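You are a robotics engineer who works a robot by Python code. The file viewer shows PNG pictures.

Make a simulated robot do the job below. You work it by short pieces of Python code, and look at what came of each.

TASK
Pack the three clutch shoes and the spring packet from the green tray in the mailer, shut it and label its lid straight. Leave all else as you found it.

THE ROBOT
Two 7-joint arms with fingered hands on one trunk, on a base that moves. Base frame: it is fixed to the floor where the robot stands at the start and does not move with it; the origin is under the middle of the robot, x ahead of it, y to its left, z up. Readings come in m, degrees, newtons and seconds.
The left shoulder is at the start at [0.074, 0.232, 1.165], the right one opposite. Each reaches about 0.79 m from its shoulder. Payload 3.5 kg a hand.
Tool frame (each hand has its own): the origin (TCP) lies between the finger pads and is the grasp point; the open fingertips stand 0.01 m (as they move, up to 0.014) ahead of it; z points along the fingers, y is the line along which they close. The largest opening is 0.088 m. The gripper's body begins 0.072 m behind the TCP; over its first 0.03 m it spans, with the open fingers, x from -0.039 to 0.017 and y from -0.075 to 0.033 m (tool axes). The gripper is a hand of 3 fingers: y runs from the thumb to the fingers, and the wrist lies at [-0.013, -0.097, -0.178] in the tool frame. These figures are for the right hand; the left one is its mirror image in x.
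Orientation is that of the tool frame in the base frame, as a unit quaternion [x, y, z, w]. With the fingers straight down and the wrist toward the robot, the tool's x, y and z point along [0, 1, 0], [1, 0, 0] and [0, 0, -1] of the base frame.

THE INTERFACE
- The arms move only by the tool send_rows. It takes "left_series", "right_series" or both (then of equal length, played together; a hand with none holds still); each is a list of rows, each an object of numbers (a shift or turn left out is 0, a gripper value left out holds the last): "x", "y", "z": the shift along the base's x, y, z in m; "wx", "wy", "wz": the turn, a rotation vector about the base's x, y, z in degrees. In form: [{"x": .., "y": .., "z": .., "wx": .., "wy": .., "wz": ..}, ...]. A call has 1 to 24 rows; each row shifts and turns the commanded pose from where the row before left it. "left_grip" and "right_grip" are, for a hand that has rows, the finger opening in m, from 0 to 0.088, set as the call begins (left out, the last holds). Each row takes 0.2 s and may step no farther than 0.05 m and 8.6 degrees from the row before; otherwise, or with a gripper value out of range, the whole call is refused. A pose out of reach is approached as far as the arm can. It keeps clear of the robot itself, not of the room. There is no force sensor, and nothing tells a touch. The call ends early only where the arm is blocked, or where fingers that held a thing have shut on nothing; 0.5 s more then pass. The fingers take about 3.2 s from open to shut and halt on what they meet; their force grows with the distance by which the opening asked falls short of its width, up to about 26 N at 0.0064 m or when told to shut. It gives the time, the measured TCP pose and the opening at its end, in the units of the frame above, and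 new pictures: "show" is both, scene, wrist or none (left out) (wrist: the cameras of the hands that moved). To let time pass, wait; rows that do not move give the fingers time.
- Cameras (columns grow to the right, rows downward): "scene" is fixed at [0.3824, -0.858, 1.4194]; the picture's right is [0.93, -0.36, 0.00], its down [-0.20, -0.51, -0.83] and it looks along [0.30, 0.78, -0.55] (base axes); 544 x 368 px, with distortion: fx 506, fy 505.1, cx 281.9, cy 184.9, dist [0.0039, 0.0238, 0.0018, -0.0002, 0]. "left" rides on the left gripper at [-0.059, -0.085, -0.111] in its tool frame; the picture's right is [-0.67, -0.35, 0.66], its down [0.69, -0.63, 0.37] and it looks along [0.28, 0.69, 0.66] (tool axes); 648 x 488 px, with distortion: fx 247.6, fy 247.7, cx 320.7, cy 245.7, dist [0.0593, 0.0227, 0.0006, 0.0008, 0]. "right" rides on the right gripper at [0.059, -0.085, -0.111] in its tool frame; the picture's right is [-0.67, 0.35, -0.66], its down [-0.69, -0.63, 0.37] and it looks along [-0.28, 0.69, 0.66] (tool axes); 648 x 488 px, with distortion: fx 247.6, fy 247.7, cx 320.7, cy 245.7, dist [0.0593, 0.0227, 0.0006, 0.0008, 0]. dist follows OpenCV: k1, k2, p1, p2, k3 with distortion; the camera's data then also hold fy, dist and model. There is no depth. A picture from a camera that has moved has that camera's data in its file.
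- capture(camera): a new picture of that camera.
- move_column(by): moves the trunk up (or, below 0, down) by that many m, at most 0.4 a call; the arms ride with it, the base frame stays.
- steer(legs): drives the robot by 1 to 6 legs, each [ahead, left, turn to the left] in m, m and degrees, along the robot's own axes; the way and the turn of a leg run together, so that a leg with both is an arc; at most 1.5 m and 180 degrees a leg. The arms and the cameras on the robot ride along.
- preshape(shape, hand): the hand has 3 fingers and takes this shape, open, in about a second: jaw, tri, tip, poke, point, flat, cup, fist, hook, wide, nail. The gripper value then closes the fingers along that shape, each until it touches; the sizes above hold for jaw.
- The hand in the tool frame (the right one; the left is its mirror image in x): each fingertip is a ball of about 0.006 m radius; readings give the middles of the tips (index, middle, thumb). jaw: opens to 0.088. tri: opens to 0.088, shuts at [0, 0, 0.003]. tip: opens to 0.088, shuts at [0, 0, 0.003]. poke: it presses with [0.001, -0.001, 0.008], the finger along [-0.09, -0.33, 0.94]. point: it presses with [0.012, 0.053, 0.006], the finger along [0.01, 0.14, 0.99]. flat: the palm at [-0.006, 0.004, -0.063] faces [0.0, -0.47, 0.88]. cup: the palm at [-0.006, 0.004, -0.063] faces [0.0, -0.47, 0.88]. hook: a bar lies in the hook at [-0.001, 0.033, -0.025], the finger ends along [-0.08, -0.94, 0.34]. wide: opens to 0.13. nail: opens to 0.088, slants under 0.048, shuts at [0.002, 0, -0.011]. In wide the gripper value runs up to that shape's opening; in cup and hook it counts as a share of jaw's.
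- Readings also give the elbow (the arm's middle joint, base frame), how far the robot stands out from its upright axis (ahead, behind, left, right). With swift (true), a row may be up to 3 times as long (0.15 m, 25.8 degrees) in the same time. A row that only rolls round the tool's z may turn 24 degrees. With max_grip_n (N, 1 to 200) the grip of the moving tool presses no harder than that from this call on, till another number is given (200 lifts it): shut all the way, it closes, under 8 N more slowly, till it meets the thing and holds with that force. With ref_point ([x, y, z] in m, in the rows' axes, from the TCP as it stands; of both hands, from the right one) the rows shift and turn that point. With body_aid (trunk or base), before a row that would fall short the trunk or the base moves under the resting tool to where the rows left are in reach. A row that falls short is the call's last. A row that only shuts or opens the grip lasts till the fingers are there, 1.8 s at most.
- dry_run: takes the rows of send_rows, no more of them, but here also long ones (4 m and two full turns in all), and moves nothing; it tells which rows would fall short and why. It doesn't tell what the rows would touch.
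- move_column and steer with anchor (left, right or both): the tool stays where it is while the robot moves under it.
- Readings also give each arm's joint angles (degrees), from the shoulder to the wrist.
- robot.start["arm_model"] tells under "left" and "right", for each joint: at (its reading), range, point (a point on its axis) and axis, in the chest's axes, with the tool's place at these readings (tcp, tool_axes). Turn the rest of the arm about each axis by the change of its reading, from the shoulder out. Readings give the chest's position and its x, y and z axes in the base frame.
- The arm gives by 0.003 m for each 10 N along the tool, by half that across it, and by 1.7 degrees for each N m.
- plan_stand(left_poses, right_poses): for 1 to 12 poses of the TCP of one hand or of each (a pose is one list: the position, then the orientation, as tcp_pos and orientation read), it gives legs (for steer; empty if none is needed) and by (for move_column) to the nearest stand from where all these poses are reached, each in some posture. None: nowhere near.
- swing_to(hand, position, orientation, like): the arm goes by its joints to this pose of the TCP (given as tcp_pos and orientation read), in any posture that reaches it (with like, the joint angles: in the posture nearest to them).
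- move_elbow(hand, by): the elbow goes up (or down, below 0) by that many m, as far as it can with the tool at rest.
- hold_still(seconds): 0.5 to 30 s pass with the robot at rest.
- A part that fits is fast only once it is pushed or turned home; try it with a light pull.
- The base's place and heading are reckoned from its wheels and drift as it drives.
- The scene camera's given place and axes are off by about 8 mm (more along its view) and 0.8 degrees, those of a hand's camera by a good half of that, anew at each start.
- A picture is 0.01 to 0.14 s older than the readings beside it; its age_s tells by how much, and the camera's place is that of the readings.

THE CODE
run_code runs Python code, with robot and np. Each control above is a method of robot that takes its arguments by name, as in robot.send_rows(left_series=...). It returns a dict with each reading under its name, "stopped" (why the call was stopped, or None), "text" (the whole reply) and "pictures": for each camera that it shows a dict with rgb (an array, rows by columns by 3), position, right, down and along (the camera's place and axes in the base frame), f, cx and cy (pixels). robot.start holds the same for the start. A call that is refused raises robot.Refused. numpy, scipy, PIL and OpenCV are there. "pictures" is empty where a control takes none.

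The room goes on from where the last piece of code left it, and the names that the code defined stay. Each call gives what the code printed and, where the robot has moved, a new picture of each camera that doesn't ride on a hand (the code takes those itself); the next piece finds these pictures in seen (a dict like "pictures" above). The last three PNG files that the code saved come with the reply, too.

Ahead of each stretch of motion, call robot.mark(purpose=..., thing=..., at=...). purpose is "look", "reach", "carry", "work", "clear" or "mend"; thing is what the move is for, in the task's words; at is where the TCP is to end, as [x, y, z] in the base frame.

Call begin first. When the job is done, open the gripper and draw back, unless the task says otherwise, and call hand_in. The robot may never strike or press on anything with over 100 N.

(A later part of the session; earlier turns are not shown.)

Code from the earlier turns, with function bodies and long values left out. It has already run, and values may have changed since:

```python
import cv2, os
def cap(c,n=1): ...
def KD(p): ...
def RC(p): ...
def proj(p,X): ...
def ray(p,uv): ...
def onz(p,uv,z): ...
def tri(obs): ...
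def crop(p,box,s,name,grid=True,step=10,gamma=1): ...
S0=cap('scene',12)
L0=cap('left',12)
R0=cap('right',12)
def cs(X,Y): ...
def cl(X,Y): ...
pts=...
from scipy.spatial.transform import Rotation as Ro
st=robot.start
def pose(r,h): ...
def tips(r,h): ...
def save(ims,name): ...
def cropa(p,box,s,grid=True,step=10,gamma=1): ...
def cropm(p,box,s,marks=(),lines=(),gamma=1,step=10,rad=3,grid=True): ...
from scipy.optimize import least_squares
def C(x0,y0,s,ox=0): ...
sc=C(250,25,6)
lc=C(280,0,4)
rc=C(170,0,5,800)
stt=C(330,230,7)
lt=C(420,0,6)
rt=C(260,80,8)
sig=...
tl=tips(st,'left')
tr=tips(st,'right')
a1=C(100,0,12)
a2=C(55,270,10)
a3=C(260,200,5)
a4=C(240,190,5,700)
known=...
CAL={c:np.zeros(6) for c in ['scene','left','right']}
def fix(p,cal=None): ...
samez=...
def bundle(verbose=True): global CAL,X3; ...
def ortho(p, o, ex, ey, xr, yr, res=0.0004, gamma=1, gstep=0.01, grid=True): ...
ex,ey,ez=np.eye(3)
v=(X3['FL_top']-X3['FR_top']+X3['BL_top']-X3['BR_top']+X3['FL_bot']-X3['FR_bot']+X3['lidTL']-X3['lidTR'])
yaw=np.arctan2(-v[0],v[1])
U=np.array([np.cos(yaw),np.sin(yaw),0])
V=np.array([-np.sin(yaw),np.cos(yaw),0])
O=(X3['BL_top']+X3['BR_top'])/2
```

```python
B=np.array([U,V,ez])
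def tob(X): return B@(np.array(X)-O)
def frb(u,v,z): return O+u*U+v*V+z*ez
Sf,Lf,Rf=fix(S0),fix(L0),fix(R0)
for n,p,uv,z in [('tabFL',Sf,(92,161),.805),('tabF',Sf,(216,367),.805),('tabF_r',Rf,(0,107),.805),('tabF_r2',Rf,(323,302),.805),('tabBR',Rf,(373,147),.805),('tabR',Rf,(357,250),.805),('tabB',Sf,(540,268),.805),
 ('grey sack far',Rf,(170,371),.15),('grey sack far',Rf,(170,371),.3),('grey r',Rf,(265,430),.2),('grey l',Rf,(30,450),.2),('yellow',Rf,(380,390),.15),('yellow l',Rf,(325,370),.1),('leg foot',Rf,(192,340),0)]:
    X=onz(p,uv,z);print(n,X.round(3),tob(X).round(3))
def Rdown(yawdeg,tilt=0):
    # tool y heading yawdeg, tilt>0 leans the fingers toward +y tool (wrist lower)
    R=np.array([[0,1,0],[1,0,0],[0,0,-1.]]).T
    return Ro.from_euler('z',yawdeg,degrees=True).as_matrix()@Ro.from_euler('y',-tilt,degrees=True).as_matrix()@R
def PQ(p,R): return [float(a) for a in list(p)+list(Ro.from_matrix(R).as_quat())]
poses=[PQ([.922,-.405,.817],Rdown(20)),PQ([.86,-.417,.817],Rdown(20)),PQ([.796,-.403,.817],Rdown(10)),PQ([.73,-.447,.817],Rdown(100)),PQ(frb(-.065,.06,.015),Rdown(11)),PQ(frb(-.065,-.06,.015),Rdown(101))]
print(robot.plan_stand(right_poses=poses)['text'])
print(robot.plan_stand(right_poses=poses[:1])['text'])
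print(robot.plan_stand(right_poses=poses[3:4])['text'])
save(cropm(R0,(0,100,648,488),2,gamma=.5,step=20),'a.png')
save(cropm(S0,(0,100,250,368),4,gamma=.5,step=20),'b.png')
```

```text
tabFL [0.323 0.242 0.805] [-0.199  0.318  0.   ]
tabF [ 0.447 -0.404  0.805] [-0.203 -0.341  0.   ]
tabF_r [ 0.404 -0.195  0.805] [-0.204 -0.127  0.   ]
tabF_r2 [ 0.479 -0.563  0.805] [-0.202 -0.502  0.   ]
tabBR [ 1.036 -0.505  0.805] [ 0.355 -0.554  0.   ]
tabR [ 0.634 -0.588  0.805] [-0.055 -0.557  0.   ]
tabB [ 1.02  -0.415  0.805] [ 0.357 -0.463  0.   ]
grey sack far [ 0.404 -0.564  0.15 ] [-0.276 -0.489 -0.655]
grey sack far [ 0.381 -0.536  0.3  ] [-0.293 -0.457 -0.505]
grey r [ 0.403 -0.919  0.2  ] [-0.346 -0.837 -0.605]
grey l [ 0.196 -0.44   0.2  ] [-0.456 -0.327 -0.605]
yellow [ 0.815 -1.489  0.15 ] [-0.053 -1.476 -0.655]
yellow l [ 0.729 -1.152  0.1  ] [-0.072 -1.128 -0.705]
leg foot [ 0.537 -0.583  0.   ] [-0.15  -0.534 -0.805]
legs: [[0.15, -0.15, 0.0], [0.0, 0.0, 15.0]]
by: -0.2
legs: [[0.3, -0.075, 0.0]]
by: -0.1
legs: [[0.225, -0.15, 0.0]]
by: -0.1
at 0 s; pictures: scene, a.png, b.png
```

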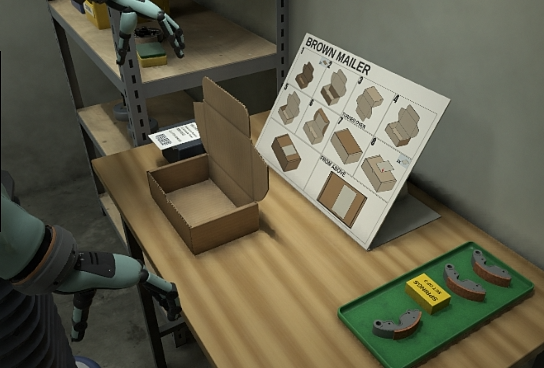

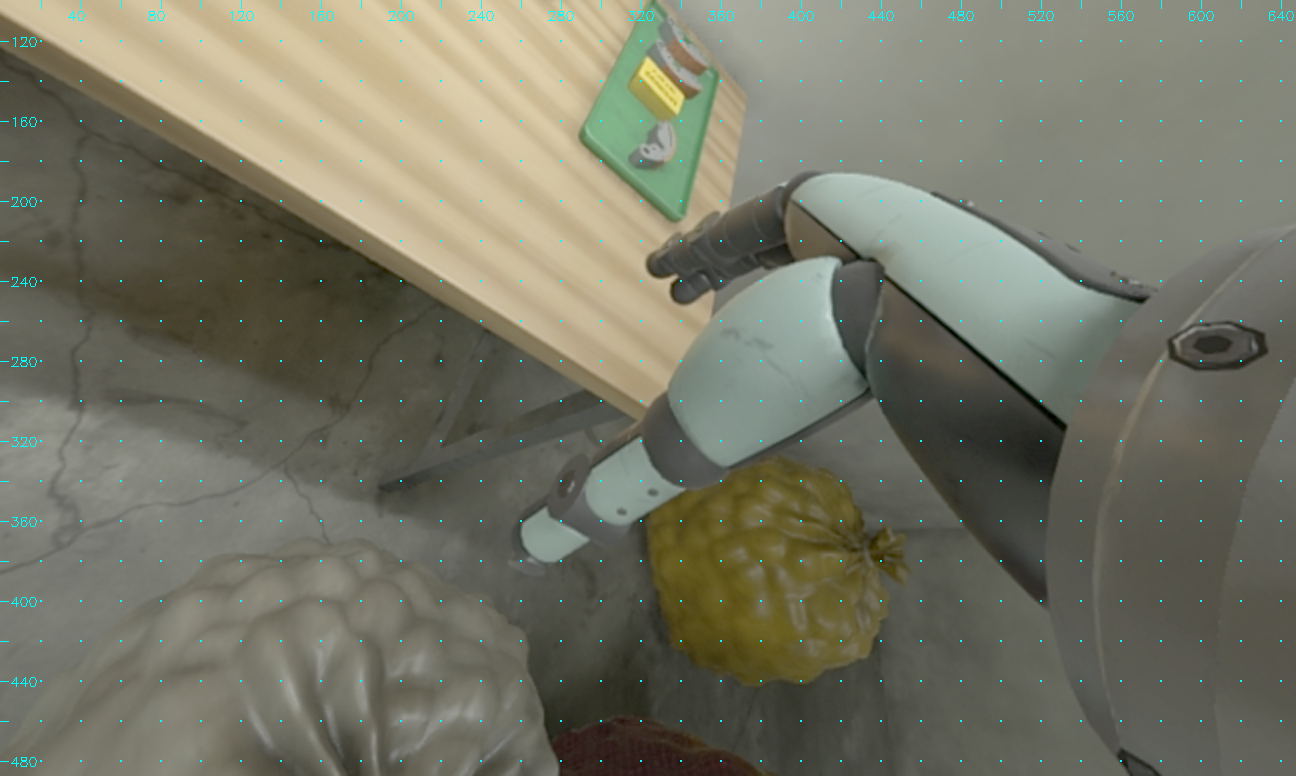

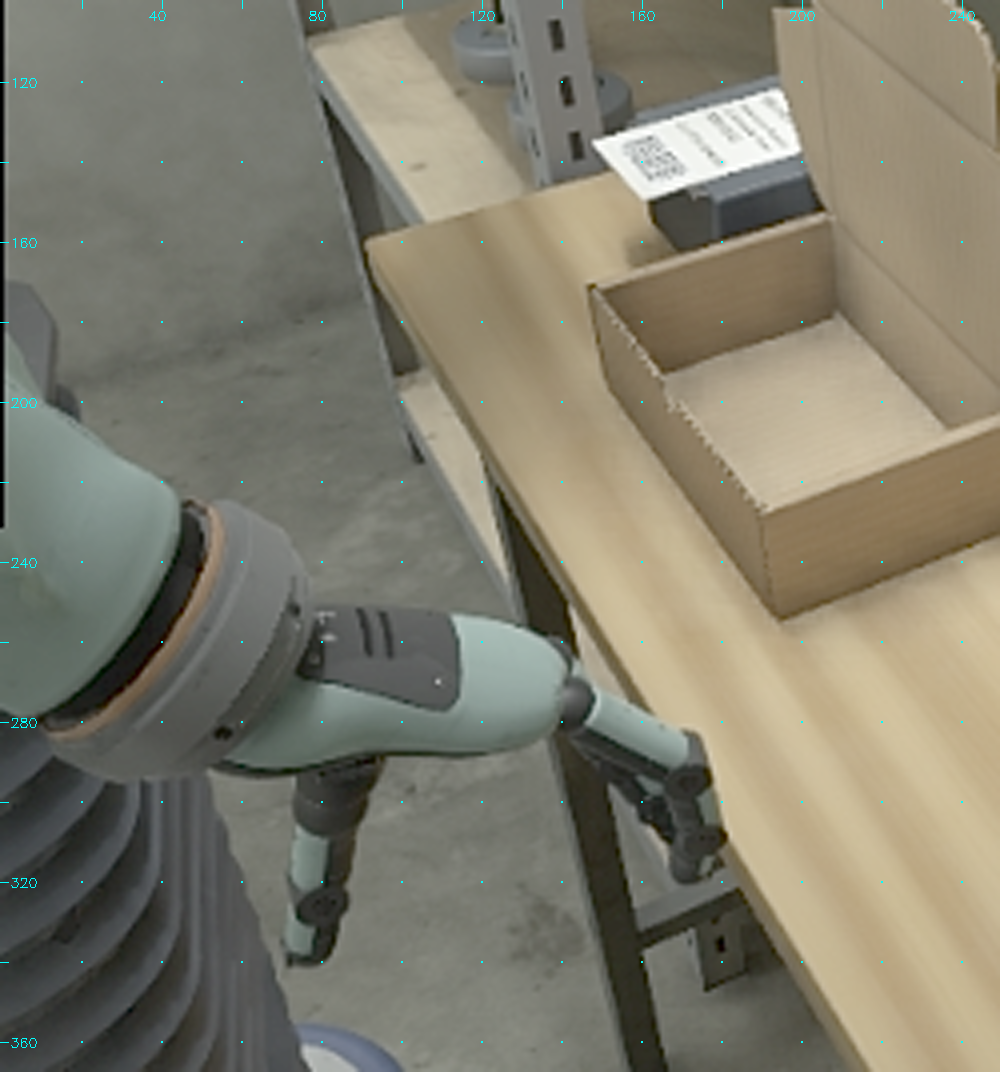

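```python
AM=st['arm_model']
def rotm(a,t):
    a=a/np.linalg.norm(a);K=np.array([[0,-a[2],a[1]],[a[2],0,-a[0]],[-a[1],a[0],0]]);return np.eye(3)+np.sin(t)*K+(1-np.cos(t))*K@K
AMn={h:{k:np.array(v,float) for k,v in AM[h].items()} for h in AM}
def fk(h,q,ch):
    m=AMn[h];R=ch[1].copy();t=ch[0].copy();Ps=[];As=[]
    for i in range(7):
        p=R@m['point'][i]+t;a=R@m['axis'][i];Ps.append(p);As.append(a)
        Ri=rotm(a,np.radians(q[i]-m['at'][i]));R=Ri@R;t=Ri@(t-p)+p
    return R@m['tcp']+t,R@m['tool_axes'].T,np.array(Ps),np.array(As)
def chest(r): return np.array(r['chest position']),np.array(r['chest axes']).T
def ik(h,p,R,ch,q0,it=60,center=.02):
    m=AMn[h];lo,hi=m['range'].T;lo=lo+2;hi=hi-2;q=np.array(q0,float)
    for k in range(it):
        P_,R_,Ps,As=fk(h,q,ch)
        e=np.concatenate([p-P_,.25*Ro.from_matrix(R@R_.T).as_rotvec()])
        if np.linalg.norm(e)<2e-4 and k>2: break
        J=np.vstack([np.cross(As,P_-Ps).T,.25*As.T])
        for _ in range(2):
            Jp=J.T@np.linalg.inv(J@J.T+1e-4*np.eye(6))
            dq=np.degrees(Jp@e)
            if k<3: dq+=(np.eye(7)-Jp@J)@(-center*100*((q-(lo+hi)/2)/((hi-lo)/2))**3)
            bad=((q<=lo)&(dq<0))|((q>=hi)&(dq>0))
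            if not bad.any():break
            J=J*(~bad)
        dq*=min(1,15/np.abs(dq).max()); q=np.clip(q+dq,lo,hi)
    return q,np.linalg.norm(e)
ch0=chest(st)
for h in AM:
    p,R,Ps,As=fk(h,st[h+'_joint angles'],ch0);print(h,p.round(4),Ps.round(3))
for uv in [(50,280),(57,310),(75,367),(100,367),(15,185),(20,203)]:
    d=ray(Sf,uv);print(uv,[(Sf['position']+d*(y-Sf['position'][1])/d[1]).round(3).tolist() for y in (-.1,0,.1,.2,.3)])
def chest_at(x,y,hd,dz,dx=0,dp=0):
    Rz=Ro.from_euler('z',hd,degrees=True).as_matrix()
    return np.array([x,y,0])+Rz@(ch0[0]+[dx,0,dz]),Rz@Ro.from_euler('y',dp,degrees=True).as_matrix()@ch0[1]
rng=np.random.default_rng(0)
def reach(h,p,R,ch,n=6):
    best=None
    for i in range(n):
        q0=st[h+'_joint angles'] if i==0 else rng.uniform(*AMn[h]['range'].T)*.8
        q,e=ik(h,np.array(p),R,ch,q0)
        if best is None or e<best[1]:best=(q,e)
        if e<3e-4:break
    return best
for s in [(.15,-.08,11,-.1),(.15,-.08,11,-.15),(.15,-.08,20,-.15),(.18,-.08,11,-.12),(.13,-.08,11,-.15),(.15,-.08,30,-.15)]:
    for tilt in (0,10):
        q,e=reach('right',[.922,-.41,.817],Rdown(20,tilt),chest_at(*s));print(s,tilt,q.round(),round(e,4))
```

```text
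left [0.4649 0.0052 1.1195] [[0.052 0.172 1.142]
 [0.074 0.232 1.165]
 [0.155 0.261 1.193]
 [0.351 0.303 1.265]
 [0.374 0.212 1.283]
 [0.368 0.018 1.297]
 [0.401 0.018 1.253]]
right [ 0.3451 -0.4397  0.9855] [[ 0.052 -0.174  1.142]
 [ 0.058 -0.241  1.142]
 [ 0.052 -0.292  1.216]
 [ 0.061 -0.427  1.38 ]
 [ 0.131 -0.451  1.318]
 [ 0.248 -0.452  1.163]
 [ 0.281 -0.452  1.119]]
(50, 280) [[0.222, -0.1, 0.776], [0.202, 0.0, 0.69], [0.181, 0.1, 0.604], [0.161, 0.2, 0.519], [0.14, 0.3, 0.433]]
(57, 310) [[0.216, -0.1, 0.701], [0.195, -0.0, 0.605], [0.173, 0.1, 0.509], [0.152, 0.2, 0.414], [0.131, 0.3, 0.318]]
(75, 367) [[0.21, -0.1, 0.534], [0.188, 0.0, 0.416], [0.166, 0.1, 0.298], [0.144, 0.2, 0.181], [0.122, 0.3, 0.063]]
(100, 367) [[0.255, -0.1, 0.511], [0.238, 0.0, 0.39], [0.222, 0.1, 0.269], [0.206, 0.2, 0.149], [0.19, 0.3, 0.028]]
(15, 185) [[0.222, -0.1, 0.981], [0.202, 0.0, 0.922], [0.181, 0.1, 0.864], [0.161, 0.2, 0.805], [0.14, 0.3, 0.747]]
(20, 203) [[0.22, -0.1, 0.947], [0.199, 0.0, 0.884], [0.179, 0.1, 0.821], [0.158, 0.2, 0.758], [0.137, 0.3, 0.695]]
(0.15, -0.08, 11, -0.1) 0 [  79.   46.  -41.   11. -111.   65.  125.] 0.0018
(0.15, -0.08, 11, -0.1) 10 [ 63.  34.  31.  40.  50. -77. -19.] 0.0
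(0.15, -0.08, 11, -0.15) 0 [  95.   50. -143.   17. -160.  -59.  -28.] 0.0002
(0.15, -0.08, 11, -0.15) 10 [ 62.  48.  -2.  43.  76. -74.  -6.] 0.0
(0.15, -0.08, 20, -0.15) 0 [ 60.  69. -29.  44. 102. -73.   2.] 0.0001
(0.15, -0.08, 20, -0.15) 10 [  95.   83. -117.   57.  -35.   30.  135.] 0.0
(0.18, -0.08, 11, -0.12) 0 [  63.   57.  -29.   46. -126.   72.  143.] 0.0
(0.18, -0.08, 11, -0.12) 10 [ 58.  29.  38.  58.  50. -92. -11.] 0.0
(0.13, -0.08, 11, -0.15) 0 [ 77.  41.  17.  22.  51. -80. -13.] 0.0168
(0.13, -0.08, 11, -0.15) 10 [ 82.  57. -73.  26. 133. -51. -21.] 0.0
(0.15, -0.08, 30, -0.15) 0 [106.  54. 139.  56. -69. -69. -64.] 0.0002
(0.15, -0.08, 30, -0.15) 10 [-64. 134.  10.  56.  28.  33.  97.] 0.0001
at 0 s; pictures: none, as the robot has not moved
```

```python
save([cropm(S0,(40,0,200,170),5,gamma=.6),cropm(L0,(120,320,360,488),4,gamma=.6)],'a.png')
# post as vertical line seen in both
def vline(p,uv):
    d=ray(p,uv);return p['position'][:2],d[:2]/np.linalg.norm(d[:2])
def isect(a,b):
    t=np.linalg.solve(np.array([a[1],-b[1]]).T,b[0]-a[0]);return a[0]+t[0]*a[1]
for s_,l_ in [((128,120),(300,488)),((146,120),(300,457))]:
    X=isect(vline(Sf,s_),vline(Lf,l_));print(X.round(3),tob([*X,1]).round(3))
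```

```text
[0.417 0.169] [-0.121  0.228  0.195]
[0.463 0.294] [-0.051  0.342  0.195]
at 0 s; pictures: a.png
```

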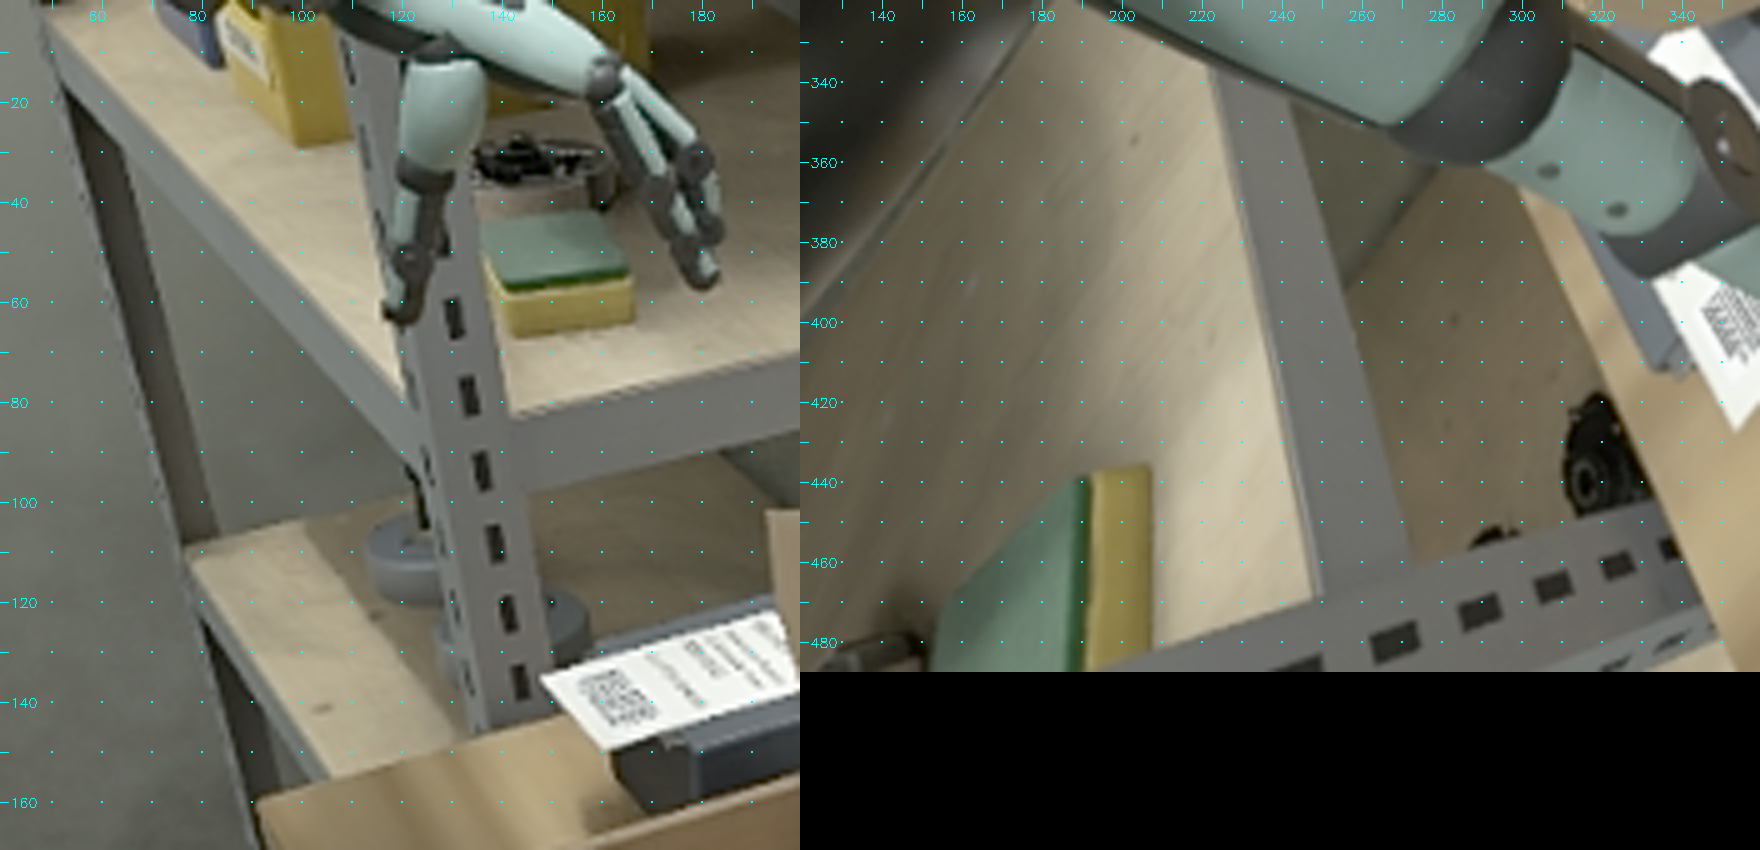

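```python
X,e=tri([(Sf,(142,83)),(Lf,(249,468))]);print('post',X.round(3),tob(X).round(3),e)
from scipy.spatial.transform import Slerp
YB=np.degrees(yaw)
def Rh(yawdeg,tilt=0,lean=0):
    # lean>0: wrist goes to the left of the heading
    R=np.array([[0,1,0],[1,0,0],[0,0,-1.]]).T
    return Ro.from_euler('z',yawdeg,degrees=True).as_matrix()@Ro.from_euler('x',-lean,degrees=True).as_matrix()@Ro.from_euler('y',-tilt,degrees=True).as_matrix()@R
last=st
CMD={h:pose(st,h) for h in ('left','right')}
def sync(r,hs=('left','right')):
    global last; last=r
    for h in hs: CMD[h]=pose(r,h)
def dense(start,wps,blend=0):
    ps=[np.array(start[0])]+[np.array(w[0],float) for w in wps];Rs=[start[1]]+[w[1] for w in wps]
    L=[max(np.linalg.norm(ps[i+1]-ps[i]),np.degrees(Ro.from_matrix(Rs[i+1]@Rs[i].T).magnitude())*.005,1e-5) for i in range(len(wps))]
    s=np.concatenate([[0],np.cumsum(L)]);t=np.linspace(0,s[-1],400)
    Pp=np.array([np.interp(t,s,np.array(ps)[:,k]) for k in range(3)]).T
    Q=Slerp(s,Ro.from_matrix(Rs))(np.clip(t,0,s[-1]))
    if blend>0:
        w=int(blend/(t[1]-t[0]));P2=Pp.copy()
        for i in range(400):
            k=min(w,i,399-i);P2[i]=Pp[i-k:i+k+1].mean(0)
        Pp=P2
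    return Pp,Q,s[-1]
def path(h,wps,step=.035,n=None,blend=.03,ease=True,start=None):
    Pp,Q,L=dense(start or CMD[h],wps,blend)
    if n is None: n=max(1,int(np.ceil(L/step))+(1 if ease and L>step else 0))
    w=np.ones(n)
    if ease and n>2: w[0]=.6;w[-1]=.45
    f=np.cumsum(w)/w.sum(); ii=np.round(f*399).astype(int)
    return [(Pp[i],Q[int(i)].as_matrix()) for i in ii]
def torows(start,ps):
    rows=[];p0,R0_=start
    for p,R in ps:
        d=p-p0;w=np.degrees(Ro.from_matrix(R@R0_.T).as_rotvec())
        rows.append(dict(zip(['x','y','z','wx','wy','wz'],[float(a) for a in [*d,*w]])));p0,R0_=p,R
    return rows
def dry(left=None,right=None):
    kw={}
    if left: kw['left_series']=torows(CMD['left'],left)
    if right: kw['right_series']=torows(CMD['right'],right)
    r=robot.dry_run(**kw);print(r['text']);return r
def report(r,hs=('left','right')):
    print('t',r['clock'],'stopped',r['stopped'])
    for h in hs:
        p,R=pose(r,h)
        print(h,p,'box',(tob(p)*1000).round(1),'err mm',((p-CMD[h][0])*1000).round(1),'deg',np.degrees(Ro.from_matrix(R@CMD[h][1].T).as_rotvec()).round(1),'open',r[h+'_opening'],'q',r[h+'_joint angles'],'elbow',r[h+'_elbow'])
def go(left=None,right=None,lg=None,rg=None,quiet=False,**kw):
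    global last
    n=len(left or right)
    for i in range(0,n,24):
        k=dict(kw);hs=[]
        for h,ps,g in (('left',left,lg),('right',right,rg)):
            if ps:
                hs.append(h);k[h+'_series']=torows(CMD[h],ps[i:i+24])
                if g is not None:k[h+'_grip']=g
        r=robot.send_rows(**k);last=r
        for h,ps in (('left',left),('right',right)):
            if ps: CMD[h]=ps[i:i+24][-1]
        if r['stopped']:
            report(r,hs);print(r['text']);sync(r,hs);raise RuntimeError('stopped')
    if not quiet: report(r,hs)
    return r
def track(h,ps,ch,q0):
    q=np.array(q0,float);worst=0
    for p,R in ps:
        q,e=ik(h,p,R,ch,q);worst=max(worst,e)
    return q,worst,fk(h,q,ch)[2][3]
def sols(h,p,R,ch,n=30):
    out=[]
    for i in range(n):
        q,e=ik(h,np.array(p),R,ch,rng.uniform(*AMn[h]['range'].T)*.8)
        if e<3e-4:
            for k in range(10): q,e=ik(h,np.array(p),R,ch,q,center=.1)
            lo,hi=AMn[h]['range'].T
            out.append((round(float(np.minimum(q-lo,hi-q).min())),q.round().tolist(),fk(h,q,ch)[2][3].round(2).tolist()))
    return sorted(out,reverse=True)
Lw=(np.array([.28,.19,1.15]),Rh(-65,35))
pl=path('left',[Lw],n=16);print(track('left',pl,ch0,st['left_joint angles']))
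for s in sols('left',*Lw,ch0)[:8]:print(s)
Rw=(np.array([.505,-.469,1.07]),Rh(94,0,10))
pr=path('right',[Rw],n=16);print(track('right',pr,ch0,st['right_joint angles']))
for s in sols('right',*Rw,ch0)[:8]:print(s)
r=dry(pl,pr);print(r.keys())
```

```text
post [0.471 0.309 0.949] [-0.041  0.354  0.144] [array([ 0.2, -0.1]), array([0.2, 0.5])]
(array([-55.5387468 ,  89.98245589,  80.75599317, 142.        ,
       162.        , -39.48341056, -37.78772171]), np.float64(0.03103939006638701), array([-0.00369466,  0.53160248,  1.20892516]))
(array([-61.65233872, 145.        ,  32.680126  ,  40.51788978,
       -34.61120327, 113.76313188,  19.32333886]), np.float64(0.000171600852221379), array([ 0.23869136, -0.43473221,  1.26305049]))
(51, [90.0, 87.0, -81.0, 58.0, -75.0, 113.0, 38.0], [0.22, -0.49, 1.22])
(48, [84.0, 86.0, -69.0, 58.0, -82.0, 116.0, 39.0], [0.22, -0.5, 1.21])
(48, [84.0, 86.0, -70.0, 58.0, -81.0, 116.0, 39.0], [0.22, -0.5, 1.21])
(48, [83.0, 86.0, -68.0, 58.0, -82.0, 116.0, 39.0], [0.22, -0.5, 1.21])
(47, [83.0, 86.0, -68.0, 58.0, -83.0, 117.0, 39.0], [0.22, -0.5, 1.21])
(15, [120.0, 40.0, 132.0, 57.0, 19.0, 141.0, -31.0], [0.34, -0.33, 1.28])
(15, [119.0, 40.0, 132.0, 57.0, 19.0, 141.0, -31.0], [0.34, -0.33, 1.28])
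(15, [119.0, 40.0, 132.0, 57.0, 19.0, 141.0, -31.0], [0.34, -0.33, 1.28])
left hand would fall short: row 8, 9, 10, 11, 12, 13, 14, 15, 16 (row 8: joint 4 at its end (1 is at the shoulder); short by 0.012 m and 3.0 degrees; the last pose is in reach with the trunk moved by -0.05 m; with body_aid the robot looks for a place from which the rows are in reach)
left fingertips at the last pose, as now bent (base frame): [[0.292, 0.153, 1.178], [0.305, 0.157, 1.178], [0.262, 0.229, 1.122]]
right fingertips at the last pose, as now bent (base frame): [[0.495, -0.419, 1.069], [0.509, -0.417, 1.071], [0.507, -0.517, 1.071]]
dict_keys(['stopped', 'text', 'left hand would fall short', 'left fingertips at the last pose, as now bent (base frame)', 'right fingertips at the last pose, as now bent (base frame)', 'pictures'])
at 0 s; pictures: scene
```

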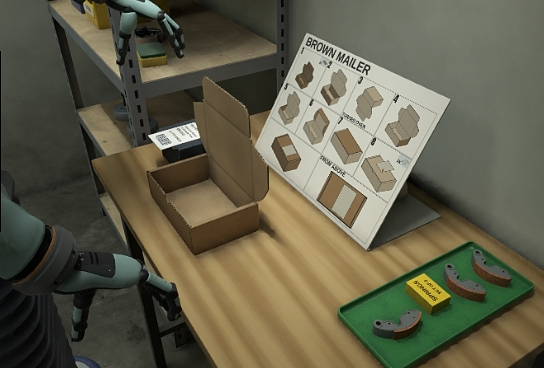

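```python
def uniq(ss,k=4):
    out=[]
    for s in ss:
        if all(np.abs(np.array(s[1])-o[1]).max()>35 for o in out): out.append(s)
    return out[:k]
for p,y,t in [([.25,.26,1.15],-68,35),([.27,.24,1.13],-75,30),([.27,.25,1.2],-70,20)]:
    print(p,y,t)
    for s in uniq(sols('left',p,Rh(y,t),ch0)):print('  ',s)
def Rb(y,t=0,l=0): return Rh(y+YB,t,l)
pz=frb(-.60,.03,0)
for dz in (0,-.13):
  chL=chest_at(pz[0],pz[1],YB,dz)
  for n,p,R in [('sup',frb(-.012,.05,.175),Rb(-45,60)),('flap',frb(.015,.14,.15),Rb(-30,0)),('flap2',frb(.01,.15,.13),Rb(-60,20)),('label',frb(-.07,.197,.072),Rb(0,65))]:
    print(dz,n)
    for s in uniq(sols('left',p,R,chL,20),3):print('  ',s)
chP=chest_at(.15,-.08,11.2,-.13)
for n,p,R in [('s1',[.735,-.444,.818],Rh(105,0,10)),('s2',[.862,-.419,.818],Rh(29,8,10)),('s3',[.924,-.407,.818],Rh(24,8,10)),('pk',[.796,-.403,.818],Rh(10,0,0)),('p1',frb(-.05,.04,.014),Rb(85,0,10)),('p3',frb(-.05,-.045,.014),Rb(85,8,10))]:
    print(n)
    for s in uniq(sols('right',p,R,chP,20),3):print('  ',s)
```

```text
[0.25, 0.26, 1.15] -68 35
   (6, [-27.0, 69.0, 66.0, 138.0, -54.0, 73.0, 123.0], [-0.03, 0.53, 1.08])
   (3, [163.0, 30.0, 119.0, 141.0, -69.0, -142.0, -114.0], [0.2, 0.23, 1.45])
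   (3, [-1.0, 59.0, 58.0, 139.0, 161.0, -90.0, 8.0], [0.04, 0.51, 1.01])
[0.27, 0.24, 1.13] -75 30
   (8, [-19.0, 77.0, 53.0, 136.0, -56.0, 72.0, 120.0], [0.02, 0.54, 1.11])
   (5, [163.0, 27.0, 129.0, 139.0, 11.0, 130.0, -35.0], [0.2, 0.22, 1.45])
   (5, [159.0, 23.0, 127.0, 139.0, -67.0, -140.0, -117.0], [0.23, 0.2, 1.43])
   (5, [4.0, 64.0, 45.0, 137.0, 159.0, -89.0, 3.0], [0.07, 0.52, 1.03])
[0.27, 0.25, 1.2] -70 20
   (15, [2.0, 86.0, 55.0, 129.0, -65.0, 89.0, 137.0], [0.07, 0.54, 1.14])
   (11, [93.0, 135.0, -59.0, 133.0, -31.0, 71.0, 108.0], [-0.03, 0.5, 1.26])
   (3, [69.0, 144.0, -45.0, 132.0, -155.0, -70.0, -50.0], [-0.05, 0.45, 1.32])
   (2, [168.0, 11.0, 117.0, 134.0, -5.0, 151.0, -35.0], [0.18, 0.14, 1.44])
0 sup
   (45, [46.0, 40.0, -45.0, 99.0, -38.0, -9.0, 96.0], [0.17, 0.31, 0.97])
   (45, [40.0, 33.0, -34.0, 99.0, 32.0, -8.0, 18.0], [0.16, 0.29, 0.94])
   (44, [59.0, 49.0, -65.0, 100.0, 108.0, 25.0, -54.0], [0.2, 0.34, 1.03])
0 flap
   (59, [67.0, 39.0, -39.0, 85.0, 81.0, -87.0, 43.0], [0.24, 0.3, 1.05])
   (14, [104.0, 52.0, -101.0, 86.0, -105.0, 42.0, -158.0], [0.25, 0.3, 1.22])
   (5, [66.0, -18.0, 38.0, 85.0, 126.0, 119.0, 101.0], [0.25, 0.04, 0.99])
0 flap2
   (60, [55.0, 43.0, -32.0, 82.0, 104.0, -62.0, -17.0], [0.2, 0.32, 1.02])
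   (50, [91.0, 59.0, -97.0, 83.0, -29.0, 23.0, 108.0], [0.22, 0.34, 1.18])
   (43, [54.0, 41.0, -29.0, 81.0, -112.0, 64.0, 129.0], [0.2, 0.32, 1.01])
0 label
   (37, [6.0, 14.0, -22.0, 107.0, -78.0, -30.0, 101.0], [-0.01, 0.19, 0.85])
   (35, [30.0, 45.0, -60.0, 109.0, 91.0, 79.0, -96.0], [0.09, 0.33, 0.94])
   (35, [5.0, 12.0, -20.0, 107.0, 85.0, 28.0, -94.0], [-0.01, 0.18, 0.84])
-0.13 sup
   (36, [59.0, 48.0, -42.0, 108.0, 15.0, -22.0, 65.0], [0.2, 0.34, 0.91])
   (36, [46.0, 21.0, -14.0, 108.0, 56.0, -42.0, 7.0], [0.19, 0.24, 0.81])
   (15, [44.0, 3.0, 1.0, 107.0, -149.0, 58.0, 141.0], [0.19, 0.15, 0.78])
-0.13 flap
   (62, [84.0, 45.0, -42.0, 82.0, 98.0, -96.0, 49.0], [0.26, 0.3, 1.01])
   (12, [82.0, -11.0, 37.0, 82.0, 42.0, -142.0, 22.0], [0.29, 0.06, 0.93])
   (2, [128.0, -21.0, 118.0, 83.0, 84.0, 96.0, 84.0], [0.26, -0.03, 1.1])
-0.13 flap2
   (54, [62.0, 31.0, -6.0, 83.0, 101.0, -98.0, 4.0], [0.24, 0.27, 0.9])
   (45, [109.0, 64.0, -102.0, 85.0, -34.0, 33.0, 119.0], [0.21, 0.34, 1.13])
   (34, [71.0, 53.0, -38.0, 84.0, -101.0, 66.0, 138.0], [0.22, 0.34, 0.98])
-0.13 label
   (17, [21.0, 33.0, -29.0, 127.0, -30.0, -60.0, 83.0], [0.06, 0.29, 0.76])
   (17, [11.0, 8.0, -14.0, 127.0, -25.0, -38.0, 45.0], [0.03, 0.17, 0.71])
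   (16, [32.0, 48.0, -44.0, 128.0, 111.0, 78.0, -119.0], [0.1, 0.34, 0.82])
s1
   (59, [76.0, 85.0, -82.0, 61.0, -63.0, 95.0, 38.0], [0.46, -0.53, 1.05])
   (17, [103.0, 34.0, 130.0, 61.0, 38.0, 135.0, -36.0], [0.57, -0.33, 1.07])
   (16, [46.0, 69.0, -14.0, 60.0, 148.0, -123.0, -57.0], [0.46, -0.52, 0.95])
s2
   (68, [49.0, 69.0, -27.0, 70.0, 92.0, -60.0, -2.0], [0.47, -0.52, 0.95])
   (63, [47.0, 40.0, 19.0, 70.0, 68.0, -92.0, -8.0], [0.49, -0.43, 0.86])
   (41, [63.0, 18.0, 59.0, 71.0, 37.0, -107.0, -29.0], [0.53, -0.31, 0.87])
s3
   (45, [66.0, 29.0, 41.0, 47.0, 35.0, -84.0, -24.0], [0.54, -0.35, 0.91])
   (45, [61.0, 51.0, -15.0, 47.0, 77.0, -67.0, -8.0], [0.52, -0.44, 0.94])
   (43, [89.0, 20.0, 101.0, 48.0, 119.0, 76.0, 81.0], [0.57, -0.28, 0.99])
pk
   (56, [40.0, 72.0, -20.0, 88.0, 86.0, -77.0, 41.0], [0.44, -0.54, 0.95])
   (54, [73.0, 88.0, -74.0, 90.0, 95.0, -49.0, 40.0], [0.44, -0.54, 1.06])
   (31, [62.0, 8.0, 59.0, 90.0, 31.0, -124.0, -1.0], [0.52, -0.27, 0.85])
p1
   (19, [61.0, 38.0, -47.0, 125.0, -143.0, 91.0, 152.0], [0.53, -0.37, 0.89])
   (18, [124.0, 47.0, -118.0, 126.0, -127.0, 19.0, -144.0], [0.53, -0.32, 1.18])
   (18, [123.0, 48.0, -116.0, 126.0, 66.0, -21.0, 43.0], [0.54, -0.33, 1.17])
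p3
   (12, [125.0, 64.0, -132.0, 132.0, 8.0, -3.0, 76.0], [0.51, -0.41, 1.18])
   (12, [47.0, 57.0, -37.0, 132.0, -123.0, 73.0, 143.0], [0.48, -0.48, 0.9])
   (12, [46.0, 55.0, -34.0, 132.0, 98.0, -76.0, 4.0], [0.48, -0.47, 0.89])
at 0 s; pictures: none, as the robot has not moved
```

```python
def jpath(h,q0,q1,ch,n=8):
    for f in np.linspace(0,1,n):
        q=np.array(q0)*(1-f)+np.array(q1)*f;p,R,Ps,_=fk(h,q,ch)
        print('tcp',p.round(2),'b',tob(p).round(2),'wrist b',tob(Ps[5]).round(2),'elbow b',tob(Ps[3]).round(2))
for p,y,t in [([.28,.25,1.16],-68,25),([.29,.24,1.15],-70,25),([.28,.25,1.17],-65,20)]:
    q,e=ik('left',np.array(p),Rh(y,t),ch0,[10,60,45,137,145,-89,3],center=.1);print(q.round(),e,fk('left',q,ch0)[2][3].round(2))
Lw=(np.array([.28,.25,1.17]),Rh(-65,20));qL=q
jpath('left',st['left_joint angles'],qL,ch0)
qR,e=ik('right',*Rw,ch0,[76,85,-75,58,-75,113,38]);print(qR.round())
jpath('right',st['right_joint angles'],qR,ch0)
```

```text
[  7.  72.  49. 135. 157. -90.  12.] 8.614330694824387e-05 [0.08 0.53 1.07]
[ 10.  72.  43. 135. 155. -88.  10.] 8.173529495496161e-05 [0.09 0.53 1.07]
[  7.  79.  50. 134. 157. -90.  17.] 8.520513419479355e-05 [0.08 0.54 1.1 ]
tcp [0.46 0.01 1.12] b [-0.11  0.06  0.31] wrist b [-0.2   0.09  0.49] elbow b [-0.16  0.37  0.46]
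tcp [0.44 0.02 1.12] b [-0.13  0.08  0.31] wrist b [-0.17  0.15  0.5 ] elbow b [-0.15  0.42  0.4 ]
tcp [0.42 0.06 1.12] b [-0.14  0.12  0.32] wrist b [-0.15  0.22  0.5 ] elbow b [-0.16  0.47  0.35]
tcp [0.4  0.11 1.13] b [-0.15  0.17  0.33] wrist b [-0.14  0.3   0.49] elbow b [-0.19  0.52  0.31]
tcp [0.38 0.16 1.14] b [-0.16  0.23  0.34] wrist b [-0.15  0.37  0.48] elbow b [-0.23  0.56  0.28]
tcp [0.35 0.21 1.15] b [-0.18  0.28  0.35] wrist b [-0.18  0.43  0.48] elbow b [-0.28  0.6   0.27]
tcp [0.31 0.24 1.16] b [-0.21  0.32  0.36] wrist b [-0.22  0.47  0.48] elbow b [-0.33  0.63  0.28]
tcp [0.28 0.25 1.17] b [-0.24  0.33  0.36] wrist b [-0.26  0.48  0.5 ] elbow b [-0.38  0.65  0.3 ]
[ 86.  86. -73.  58. -80. 115.  39.]
tcp [ 0.35 -0.44  0.99] b [-0.31 -0.36  0.18] wrist b [-0.41 -0.35  0.36] elbow b [-0.59 -0.29  0.58]
tcp [ 0.4  -0.44  1.02] b [-0.26 -0.37  0.22] wrist b [-0.39 -0.39  0.37] elbow b [-0.61 -0.32  0.54]
tcp [ 0.42 -0.45  1.04] b [-0.23 -0.38  0.24] wrist b [-0.37 -0.44  0.38] elbow b [-0.61 -0.35  0.51]
tcp [ 0.44 -0.45  1.05] b [-0.22 -0.39  0.25] wrist b [-0.34 -0.47  0.38] elbow b [-0.6  -0.37  0.47]
tcp [ 0.46 -0.46  1.05] b [-0.2  -0.4   0.25] wrist b [-0.31 -0.5   0.39] elbow b [-0.57 -0.39  0.44]
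tcp [ 0.47 -0.47  1.05] b [-0.19 -0.41  0.25] wrist b [-0.28 -0.51  0.4 ] elbow b [-0.54 -0.4   0.42]
tcp [ 0.49 -0.47  1.05] b [-0.18 -0.41  0.25] wrist b [-0.23 -0.52  0.41] elbow b [-0.49 -0.4   0.41]
tcp [ 0.5  -0.47  1.07] b [-0.16 -0.42  0.26] wrist b [-0.19 -0.51  0.44] elbow b [-0.45 -0.39  0.41]
at 0 s; pictures: none, as the robot has not moved
```

```python
pl=path('left',[(np.array([.385,.125,1.135]),Rh(-33,10)),Lw],n=12,blend=.1)
q=st['left_joint angles']
for p,R in pl:
    q,e=ik('left',p,R,ch0,q,center=.05);Ps=fk('left',q,ch0)[2];print(q.round(),round(e,4),tob(Ps[5]).round(2),tob(Ps[3]).round(2))
r=dry(pl)
```

```text
[ 110.   47.  -68.  114.  111. -113.  124.] 0.0001 [-0.2   0.11  0.49] [-0.16  0.39  0.46]
[ 108.   53.  -65.  121.  109. -108.  118.] 0.0 [-0.21  0.14  0.49] [-0.17  0.43  0.46]
[ 105.   60.  -61.  127.  107. -104.  110.] 0.0 [-0.22  0.18  0.49] [-0.18  0.46  0.45]
[101.  67. -57. 133. 106. -98. 102.] 0.0 [-0.23  0.22  0.49] [-0.19  0.5   0.44]
[ 97.  74. -51. 138. 107. -91.  91.] 0.0 [-0.24  0.25  0.49] [-0.21  0.53  0.44]
[ 91.  83. -45. 141. 109. -83.  79.] 0.0 [-0.25  0.29  0.49] [-0.24  0.57  0.43]
[ 69.  84. -20. 142. 115. -84.  68.] 0.0002 [-0.25  0.33  0.49] [-0.26  0.59  0.39]
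[ 51.  89.  -0. 142. 123. -78.  53.] 0.0 [-0.25  0.36  0.49] [-0.3   0.62  0.38]
[ 31.  86.  22. 140. 132. -80.  40.] 0.0001 [-0.26  0.4   0.49] [-0.32  0.64  0.35]
[ 23.  80.  34. 138. 142. -87.  33.] 0.0 [-0.26  0.44  0.5 ] [-0.34  0.64  0.31]
[ 17.  76.  43. 136. 153. -94.  27.] 0.0 [-0.26  0.47  0.5 ] [-0.35  0.64  0.29]
[ 15.  75.  46. 134. 157. -97.  24.] 0.0 [-0.26  0.48  0.5 ] [-0.36  0.64  0.28]
every row is in reach
left fingertips at the last pose, as now bent (base frame): [[0.295, 0.208, 1.187], [0.308, 0.212, 1.186], [0.26, 0.294, 1.153]]
at 0 s; pictures: scene
```

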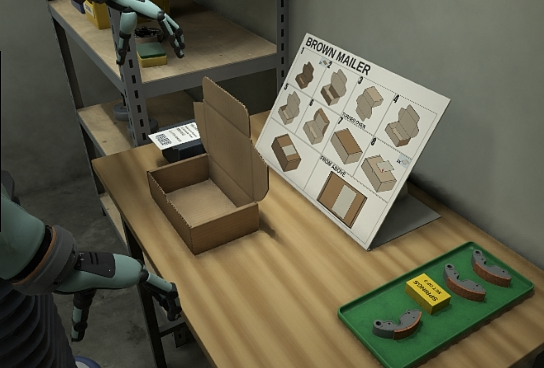

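```python
robot.mark(purpose='clear',thing='mailer',at=Lw[0].tolist())
r=go(left=pl)
robot.mark(purpose='reach',thing='clutch shoe',at=[.735,-.444,.818])
r=robot.swing_to(hand='right',position=Rw[0].tolist(),orientation=PQ(*Rw)[3:],like=qR.tolist());CMD['right']=Rw;last=r
report(r);print(r['text'])
def capc(c,n=4):
    p=cap(c,n);p['cam']=c;return p
S1,L1,R1=capc('scene'),capc('left'),capc('right');r1=r
save(cropm(L1,(0,0,648,488),2,proj(fix(L1),list(X3.values())),grid=False),'a.png')
save(cropm(R1,(0,0,648,488),2,proj(fix(R1),list(X3.values())),grid=False),'b.png')
save(cropm(S1,(0,0,544,368),2,proj(fix(S1),tips(r,'right')),grid=False),'c.png')
```

```text
t 3.5 stopped None
left [0.2785 0.2513 1.1708] box [-240.8  335.3  365.8] err mm [-1.5  1.3  0.8] deg [-0.1  0.3  0.3] open 0.0878 q [16.5, 73.5, 46.5, 134.5, 158.2, -98.6, 25.9] elbow [0.1097, 0.5297, 1.0814]
t 6.3 stopped None
left [0.2785 0.251  1.1713] box [-240.9  335.   366.3] err mm [-1.5  1.   1.3] deg [-0.2  0.4  0.1] open 0.0878 q [16.4, 73.5, 46.7, 134.5, 158.3, -98.7, 26.0] elbow [0.1097, 0.5297, 1.0814]
right [ 0.5044 -0.4688  1.0702] box [-159.1 -415.   265.2] err mm [-0.6  0.2  0.2] deg [ 0.  -0.2  0. ] open 0.0876 q [84.2, 87.0, -70.8, 58.9, -80.4, 115.2, 39.3] elbow [0.2141, -0.495, 1.2174]
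clock: 6.3
left_tcp_pos: [0.2785, 0.251, 1.1713]
left_orientation: [0.961, 0.215, 0.034, 0.17]
left_opening: 0.0878
left_shape: jaw
left_fingertips: [[-0.0049, 0.0496, 0.0022], [0.0094, 0.0502, 0.0034], [-0.0005, -0.0498, 0.0005]]
left_joint angles: [16.4, 73.5, 46.7, 134.5, 158.3, -98.7, 26.0]
left_elbow: [0.1097, 0.5297, 1.0814]
right_tcp_pos: [0.5044, -0.4688, 1.0702]
right_orientation: [-0.035, 0.995, 0.003, 0.089]
right_opening: 0.0876
right_shape: jaw
right_fingertips: [[0.0052, 0.049, 0.0022], [-0.0087, 0.05, 0.0028], [0.0002, -0.0498, 0.001]]
right_joint angles: [84.2, 87.0, -70.8, 58.9, -80.4, 115.2, 39.3]
right_elbow: [0.2141, -0.495, 1.2174]
trunk travel left (down, up): [-0.224, 0.231]
robot x, y, heading: [-0.001, 0.0016, -0.1]
stands out: [0.549, 0.258, 0.605, 0.622]
chest position: [0.0152, -0.0001, 1.1473]
chest axes: [[0.9898, 0.0001, -0.1425], [-0.0001, 1.0, 0.0002], [0.1425, -0.0002, 0.9898]]
at 6 s; pictures: scene, a.png, b.png, c.png
```

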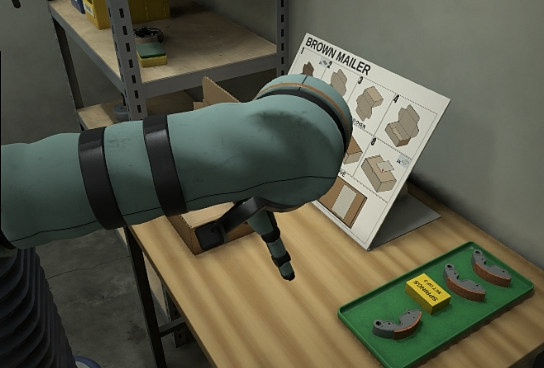

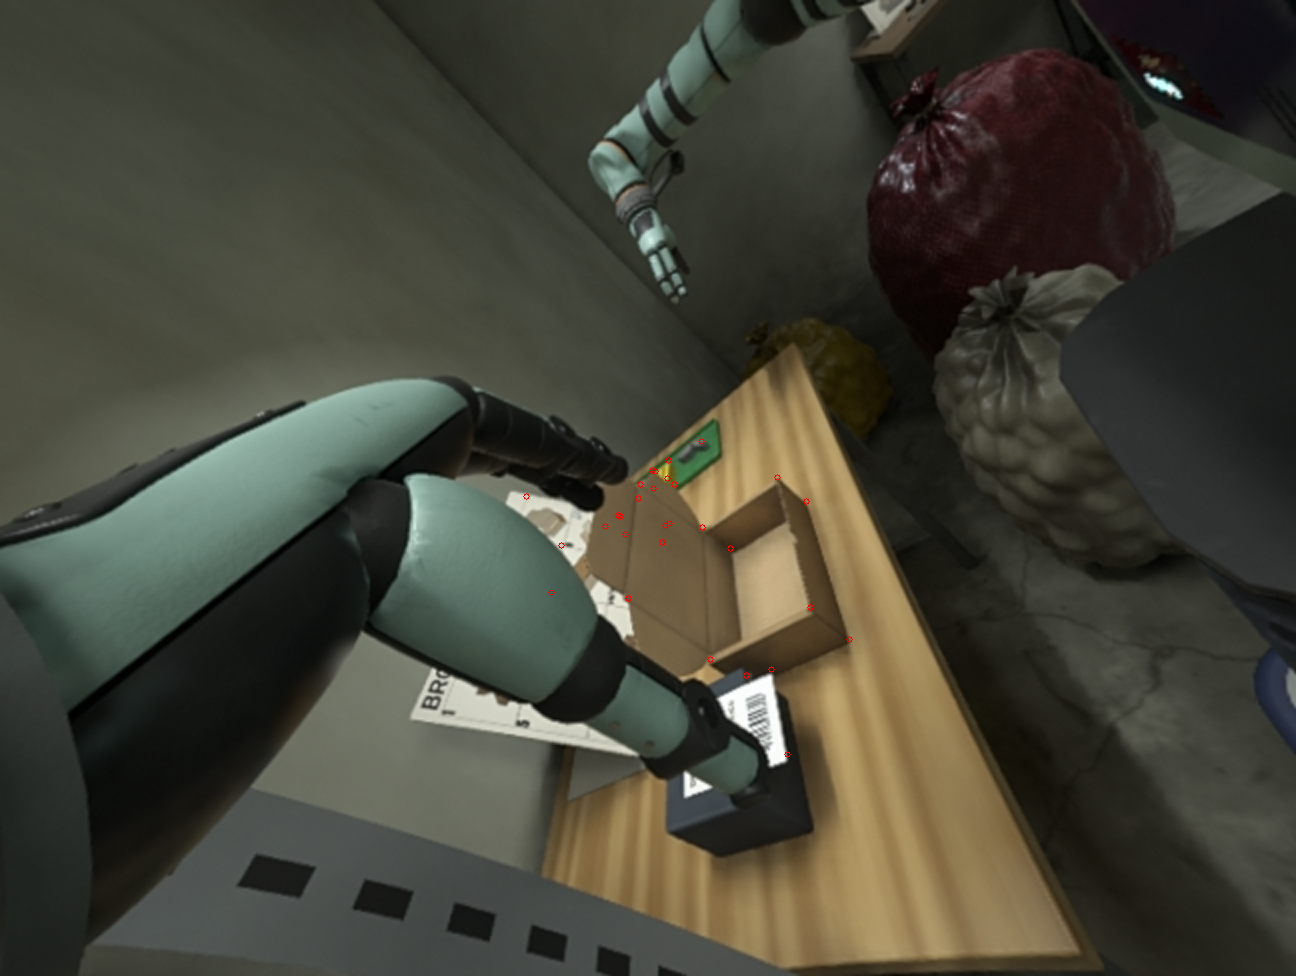

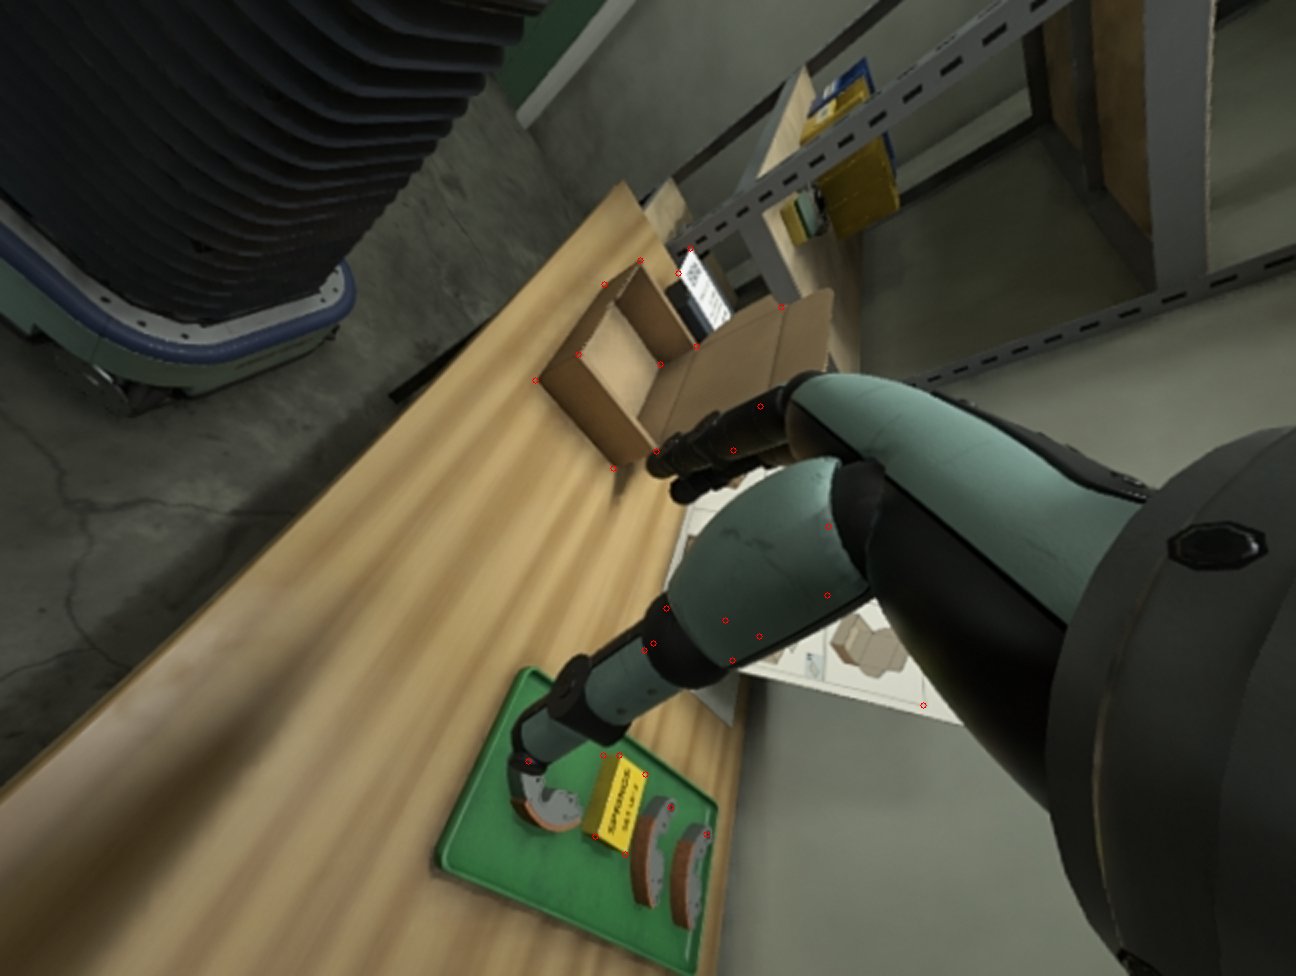

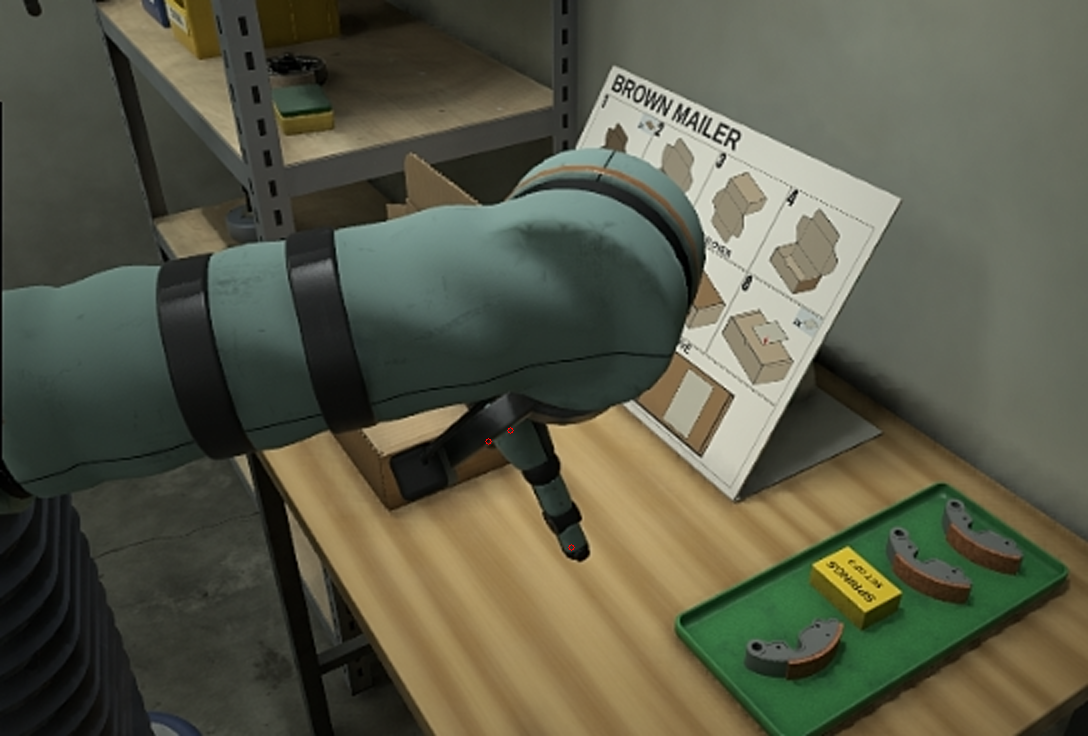

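```python
save(cropm(L1,(300,220,440,440),6,gamma=.7),'a.png')
save([cropm(R1,(255,110,395,250),6,gamma=.7),cropm(R1,(240,350,380,488),6,gamma=.7)],'b.png')
save([cropm(L1,(440,110,648,390),4,gamma=.5,step=20),cropm(R1,(0,0,230,230),4,gamma=.45,step=20)],'c.png')
```

```text
at 6 s; pictures: a.png, b.png, c.png
```

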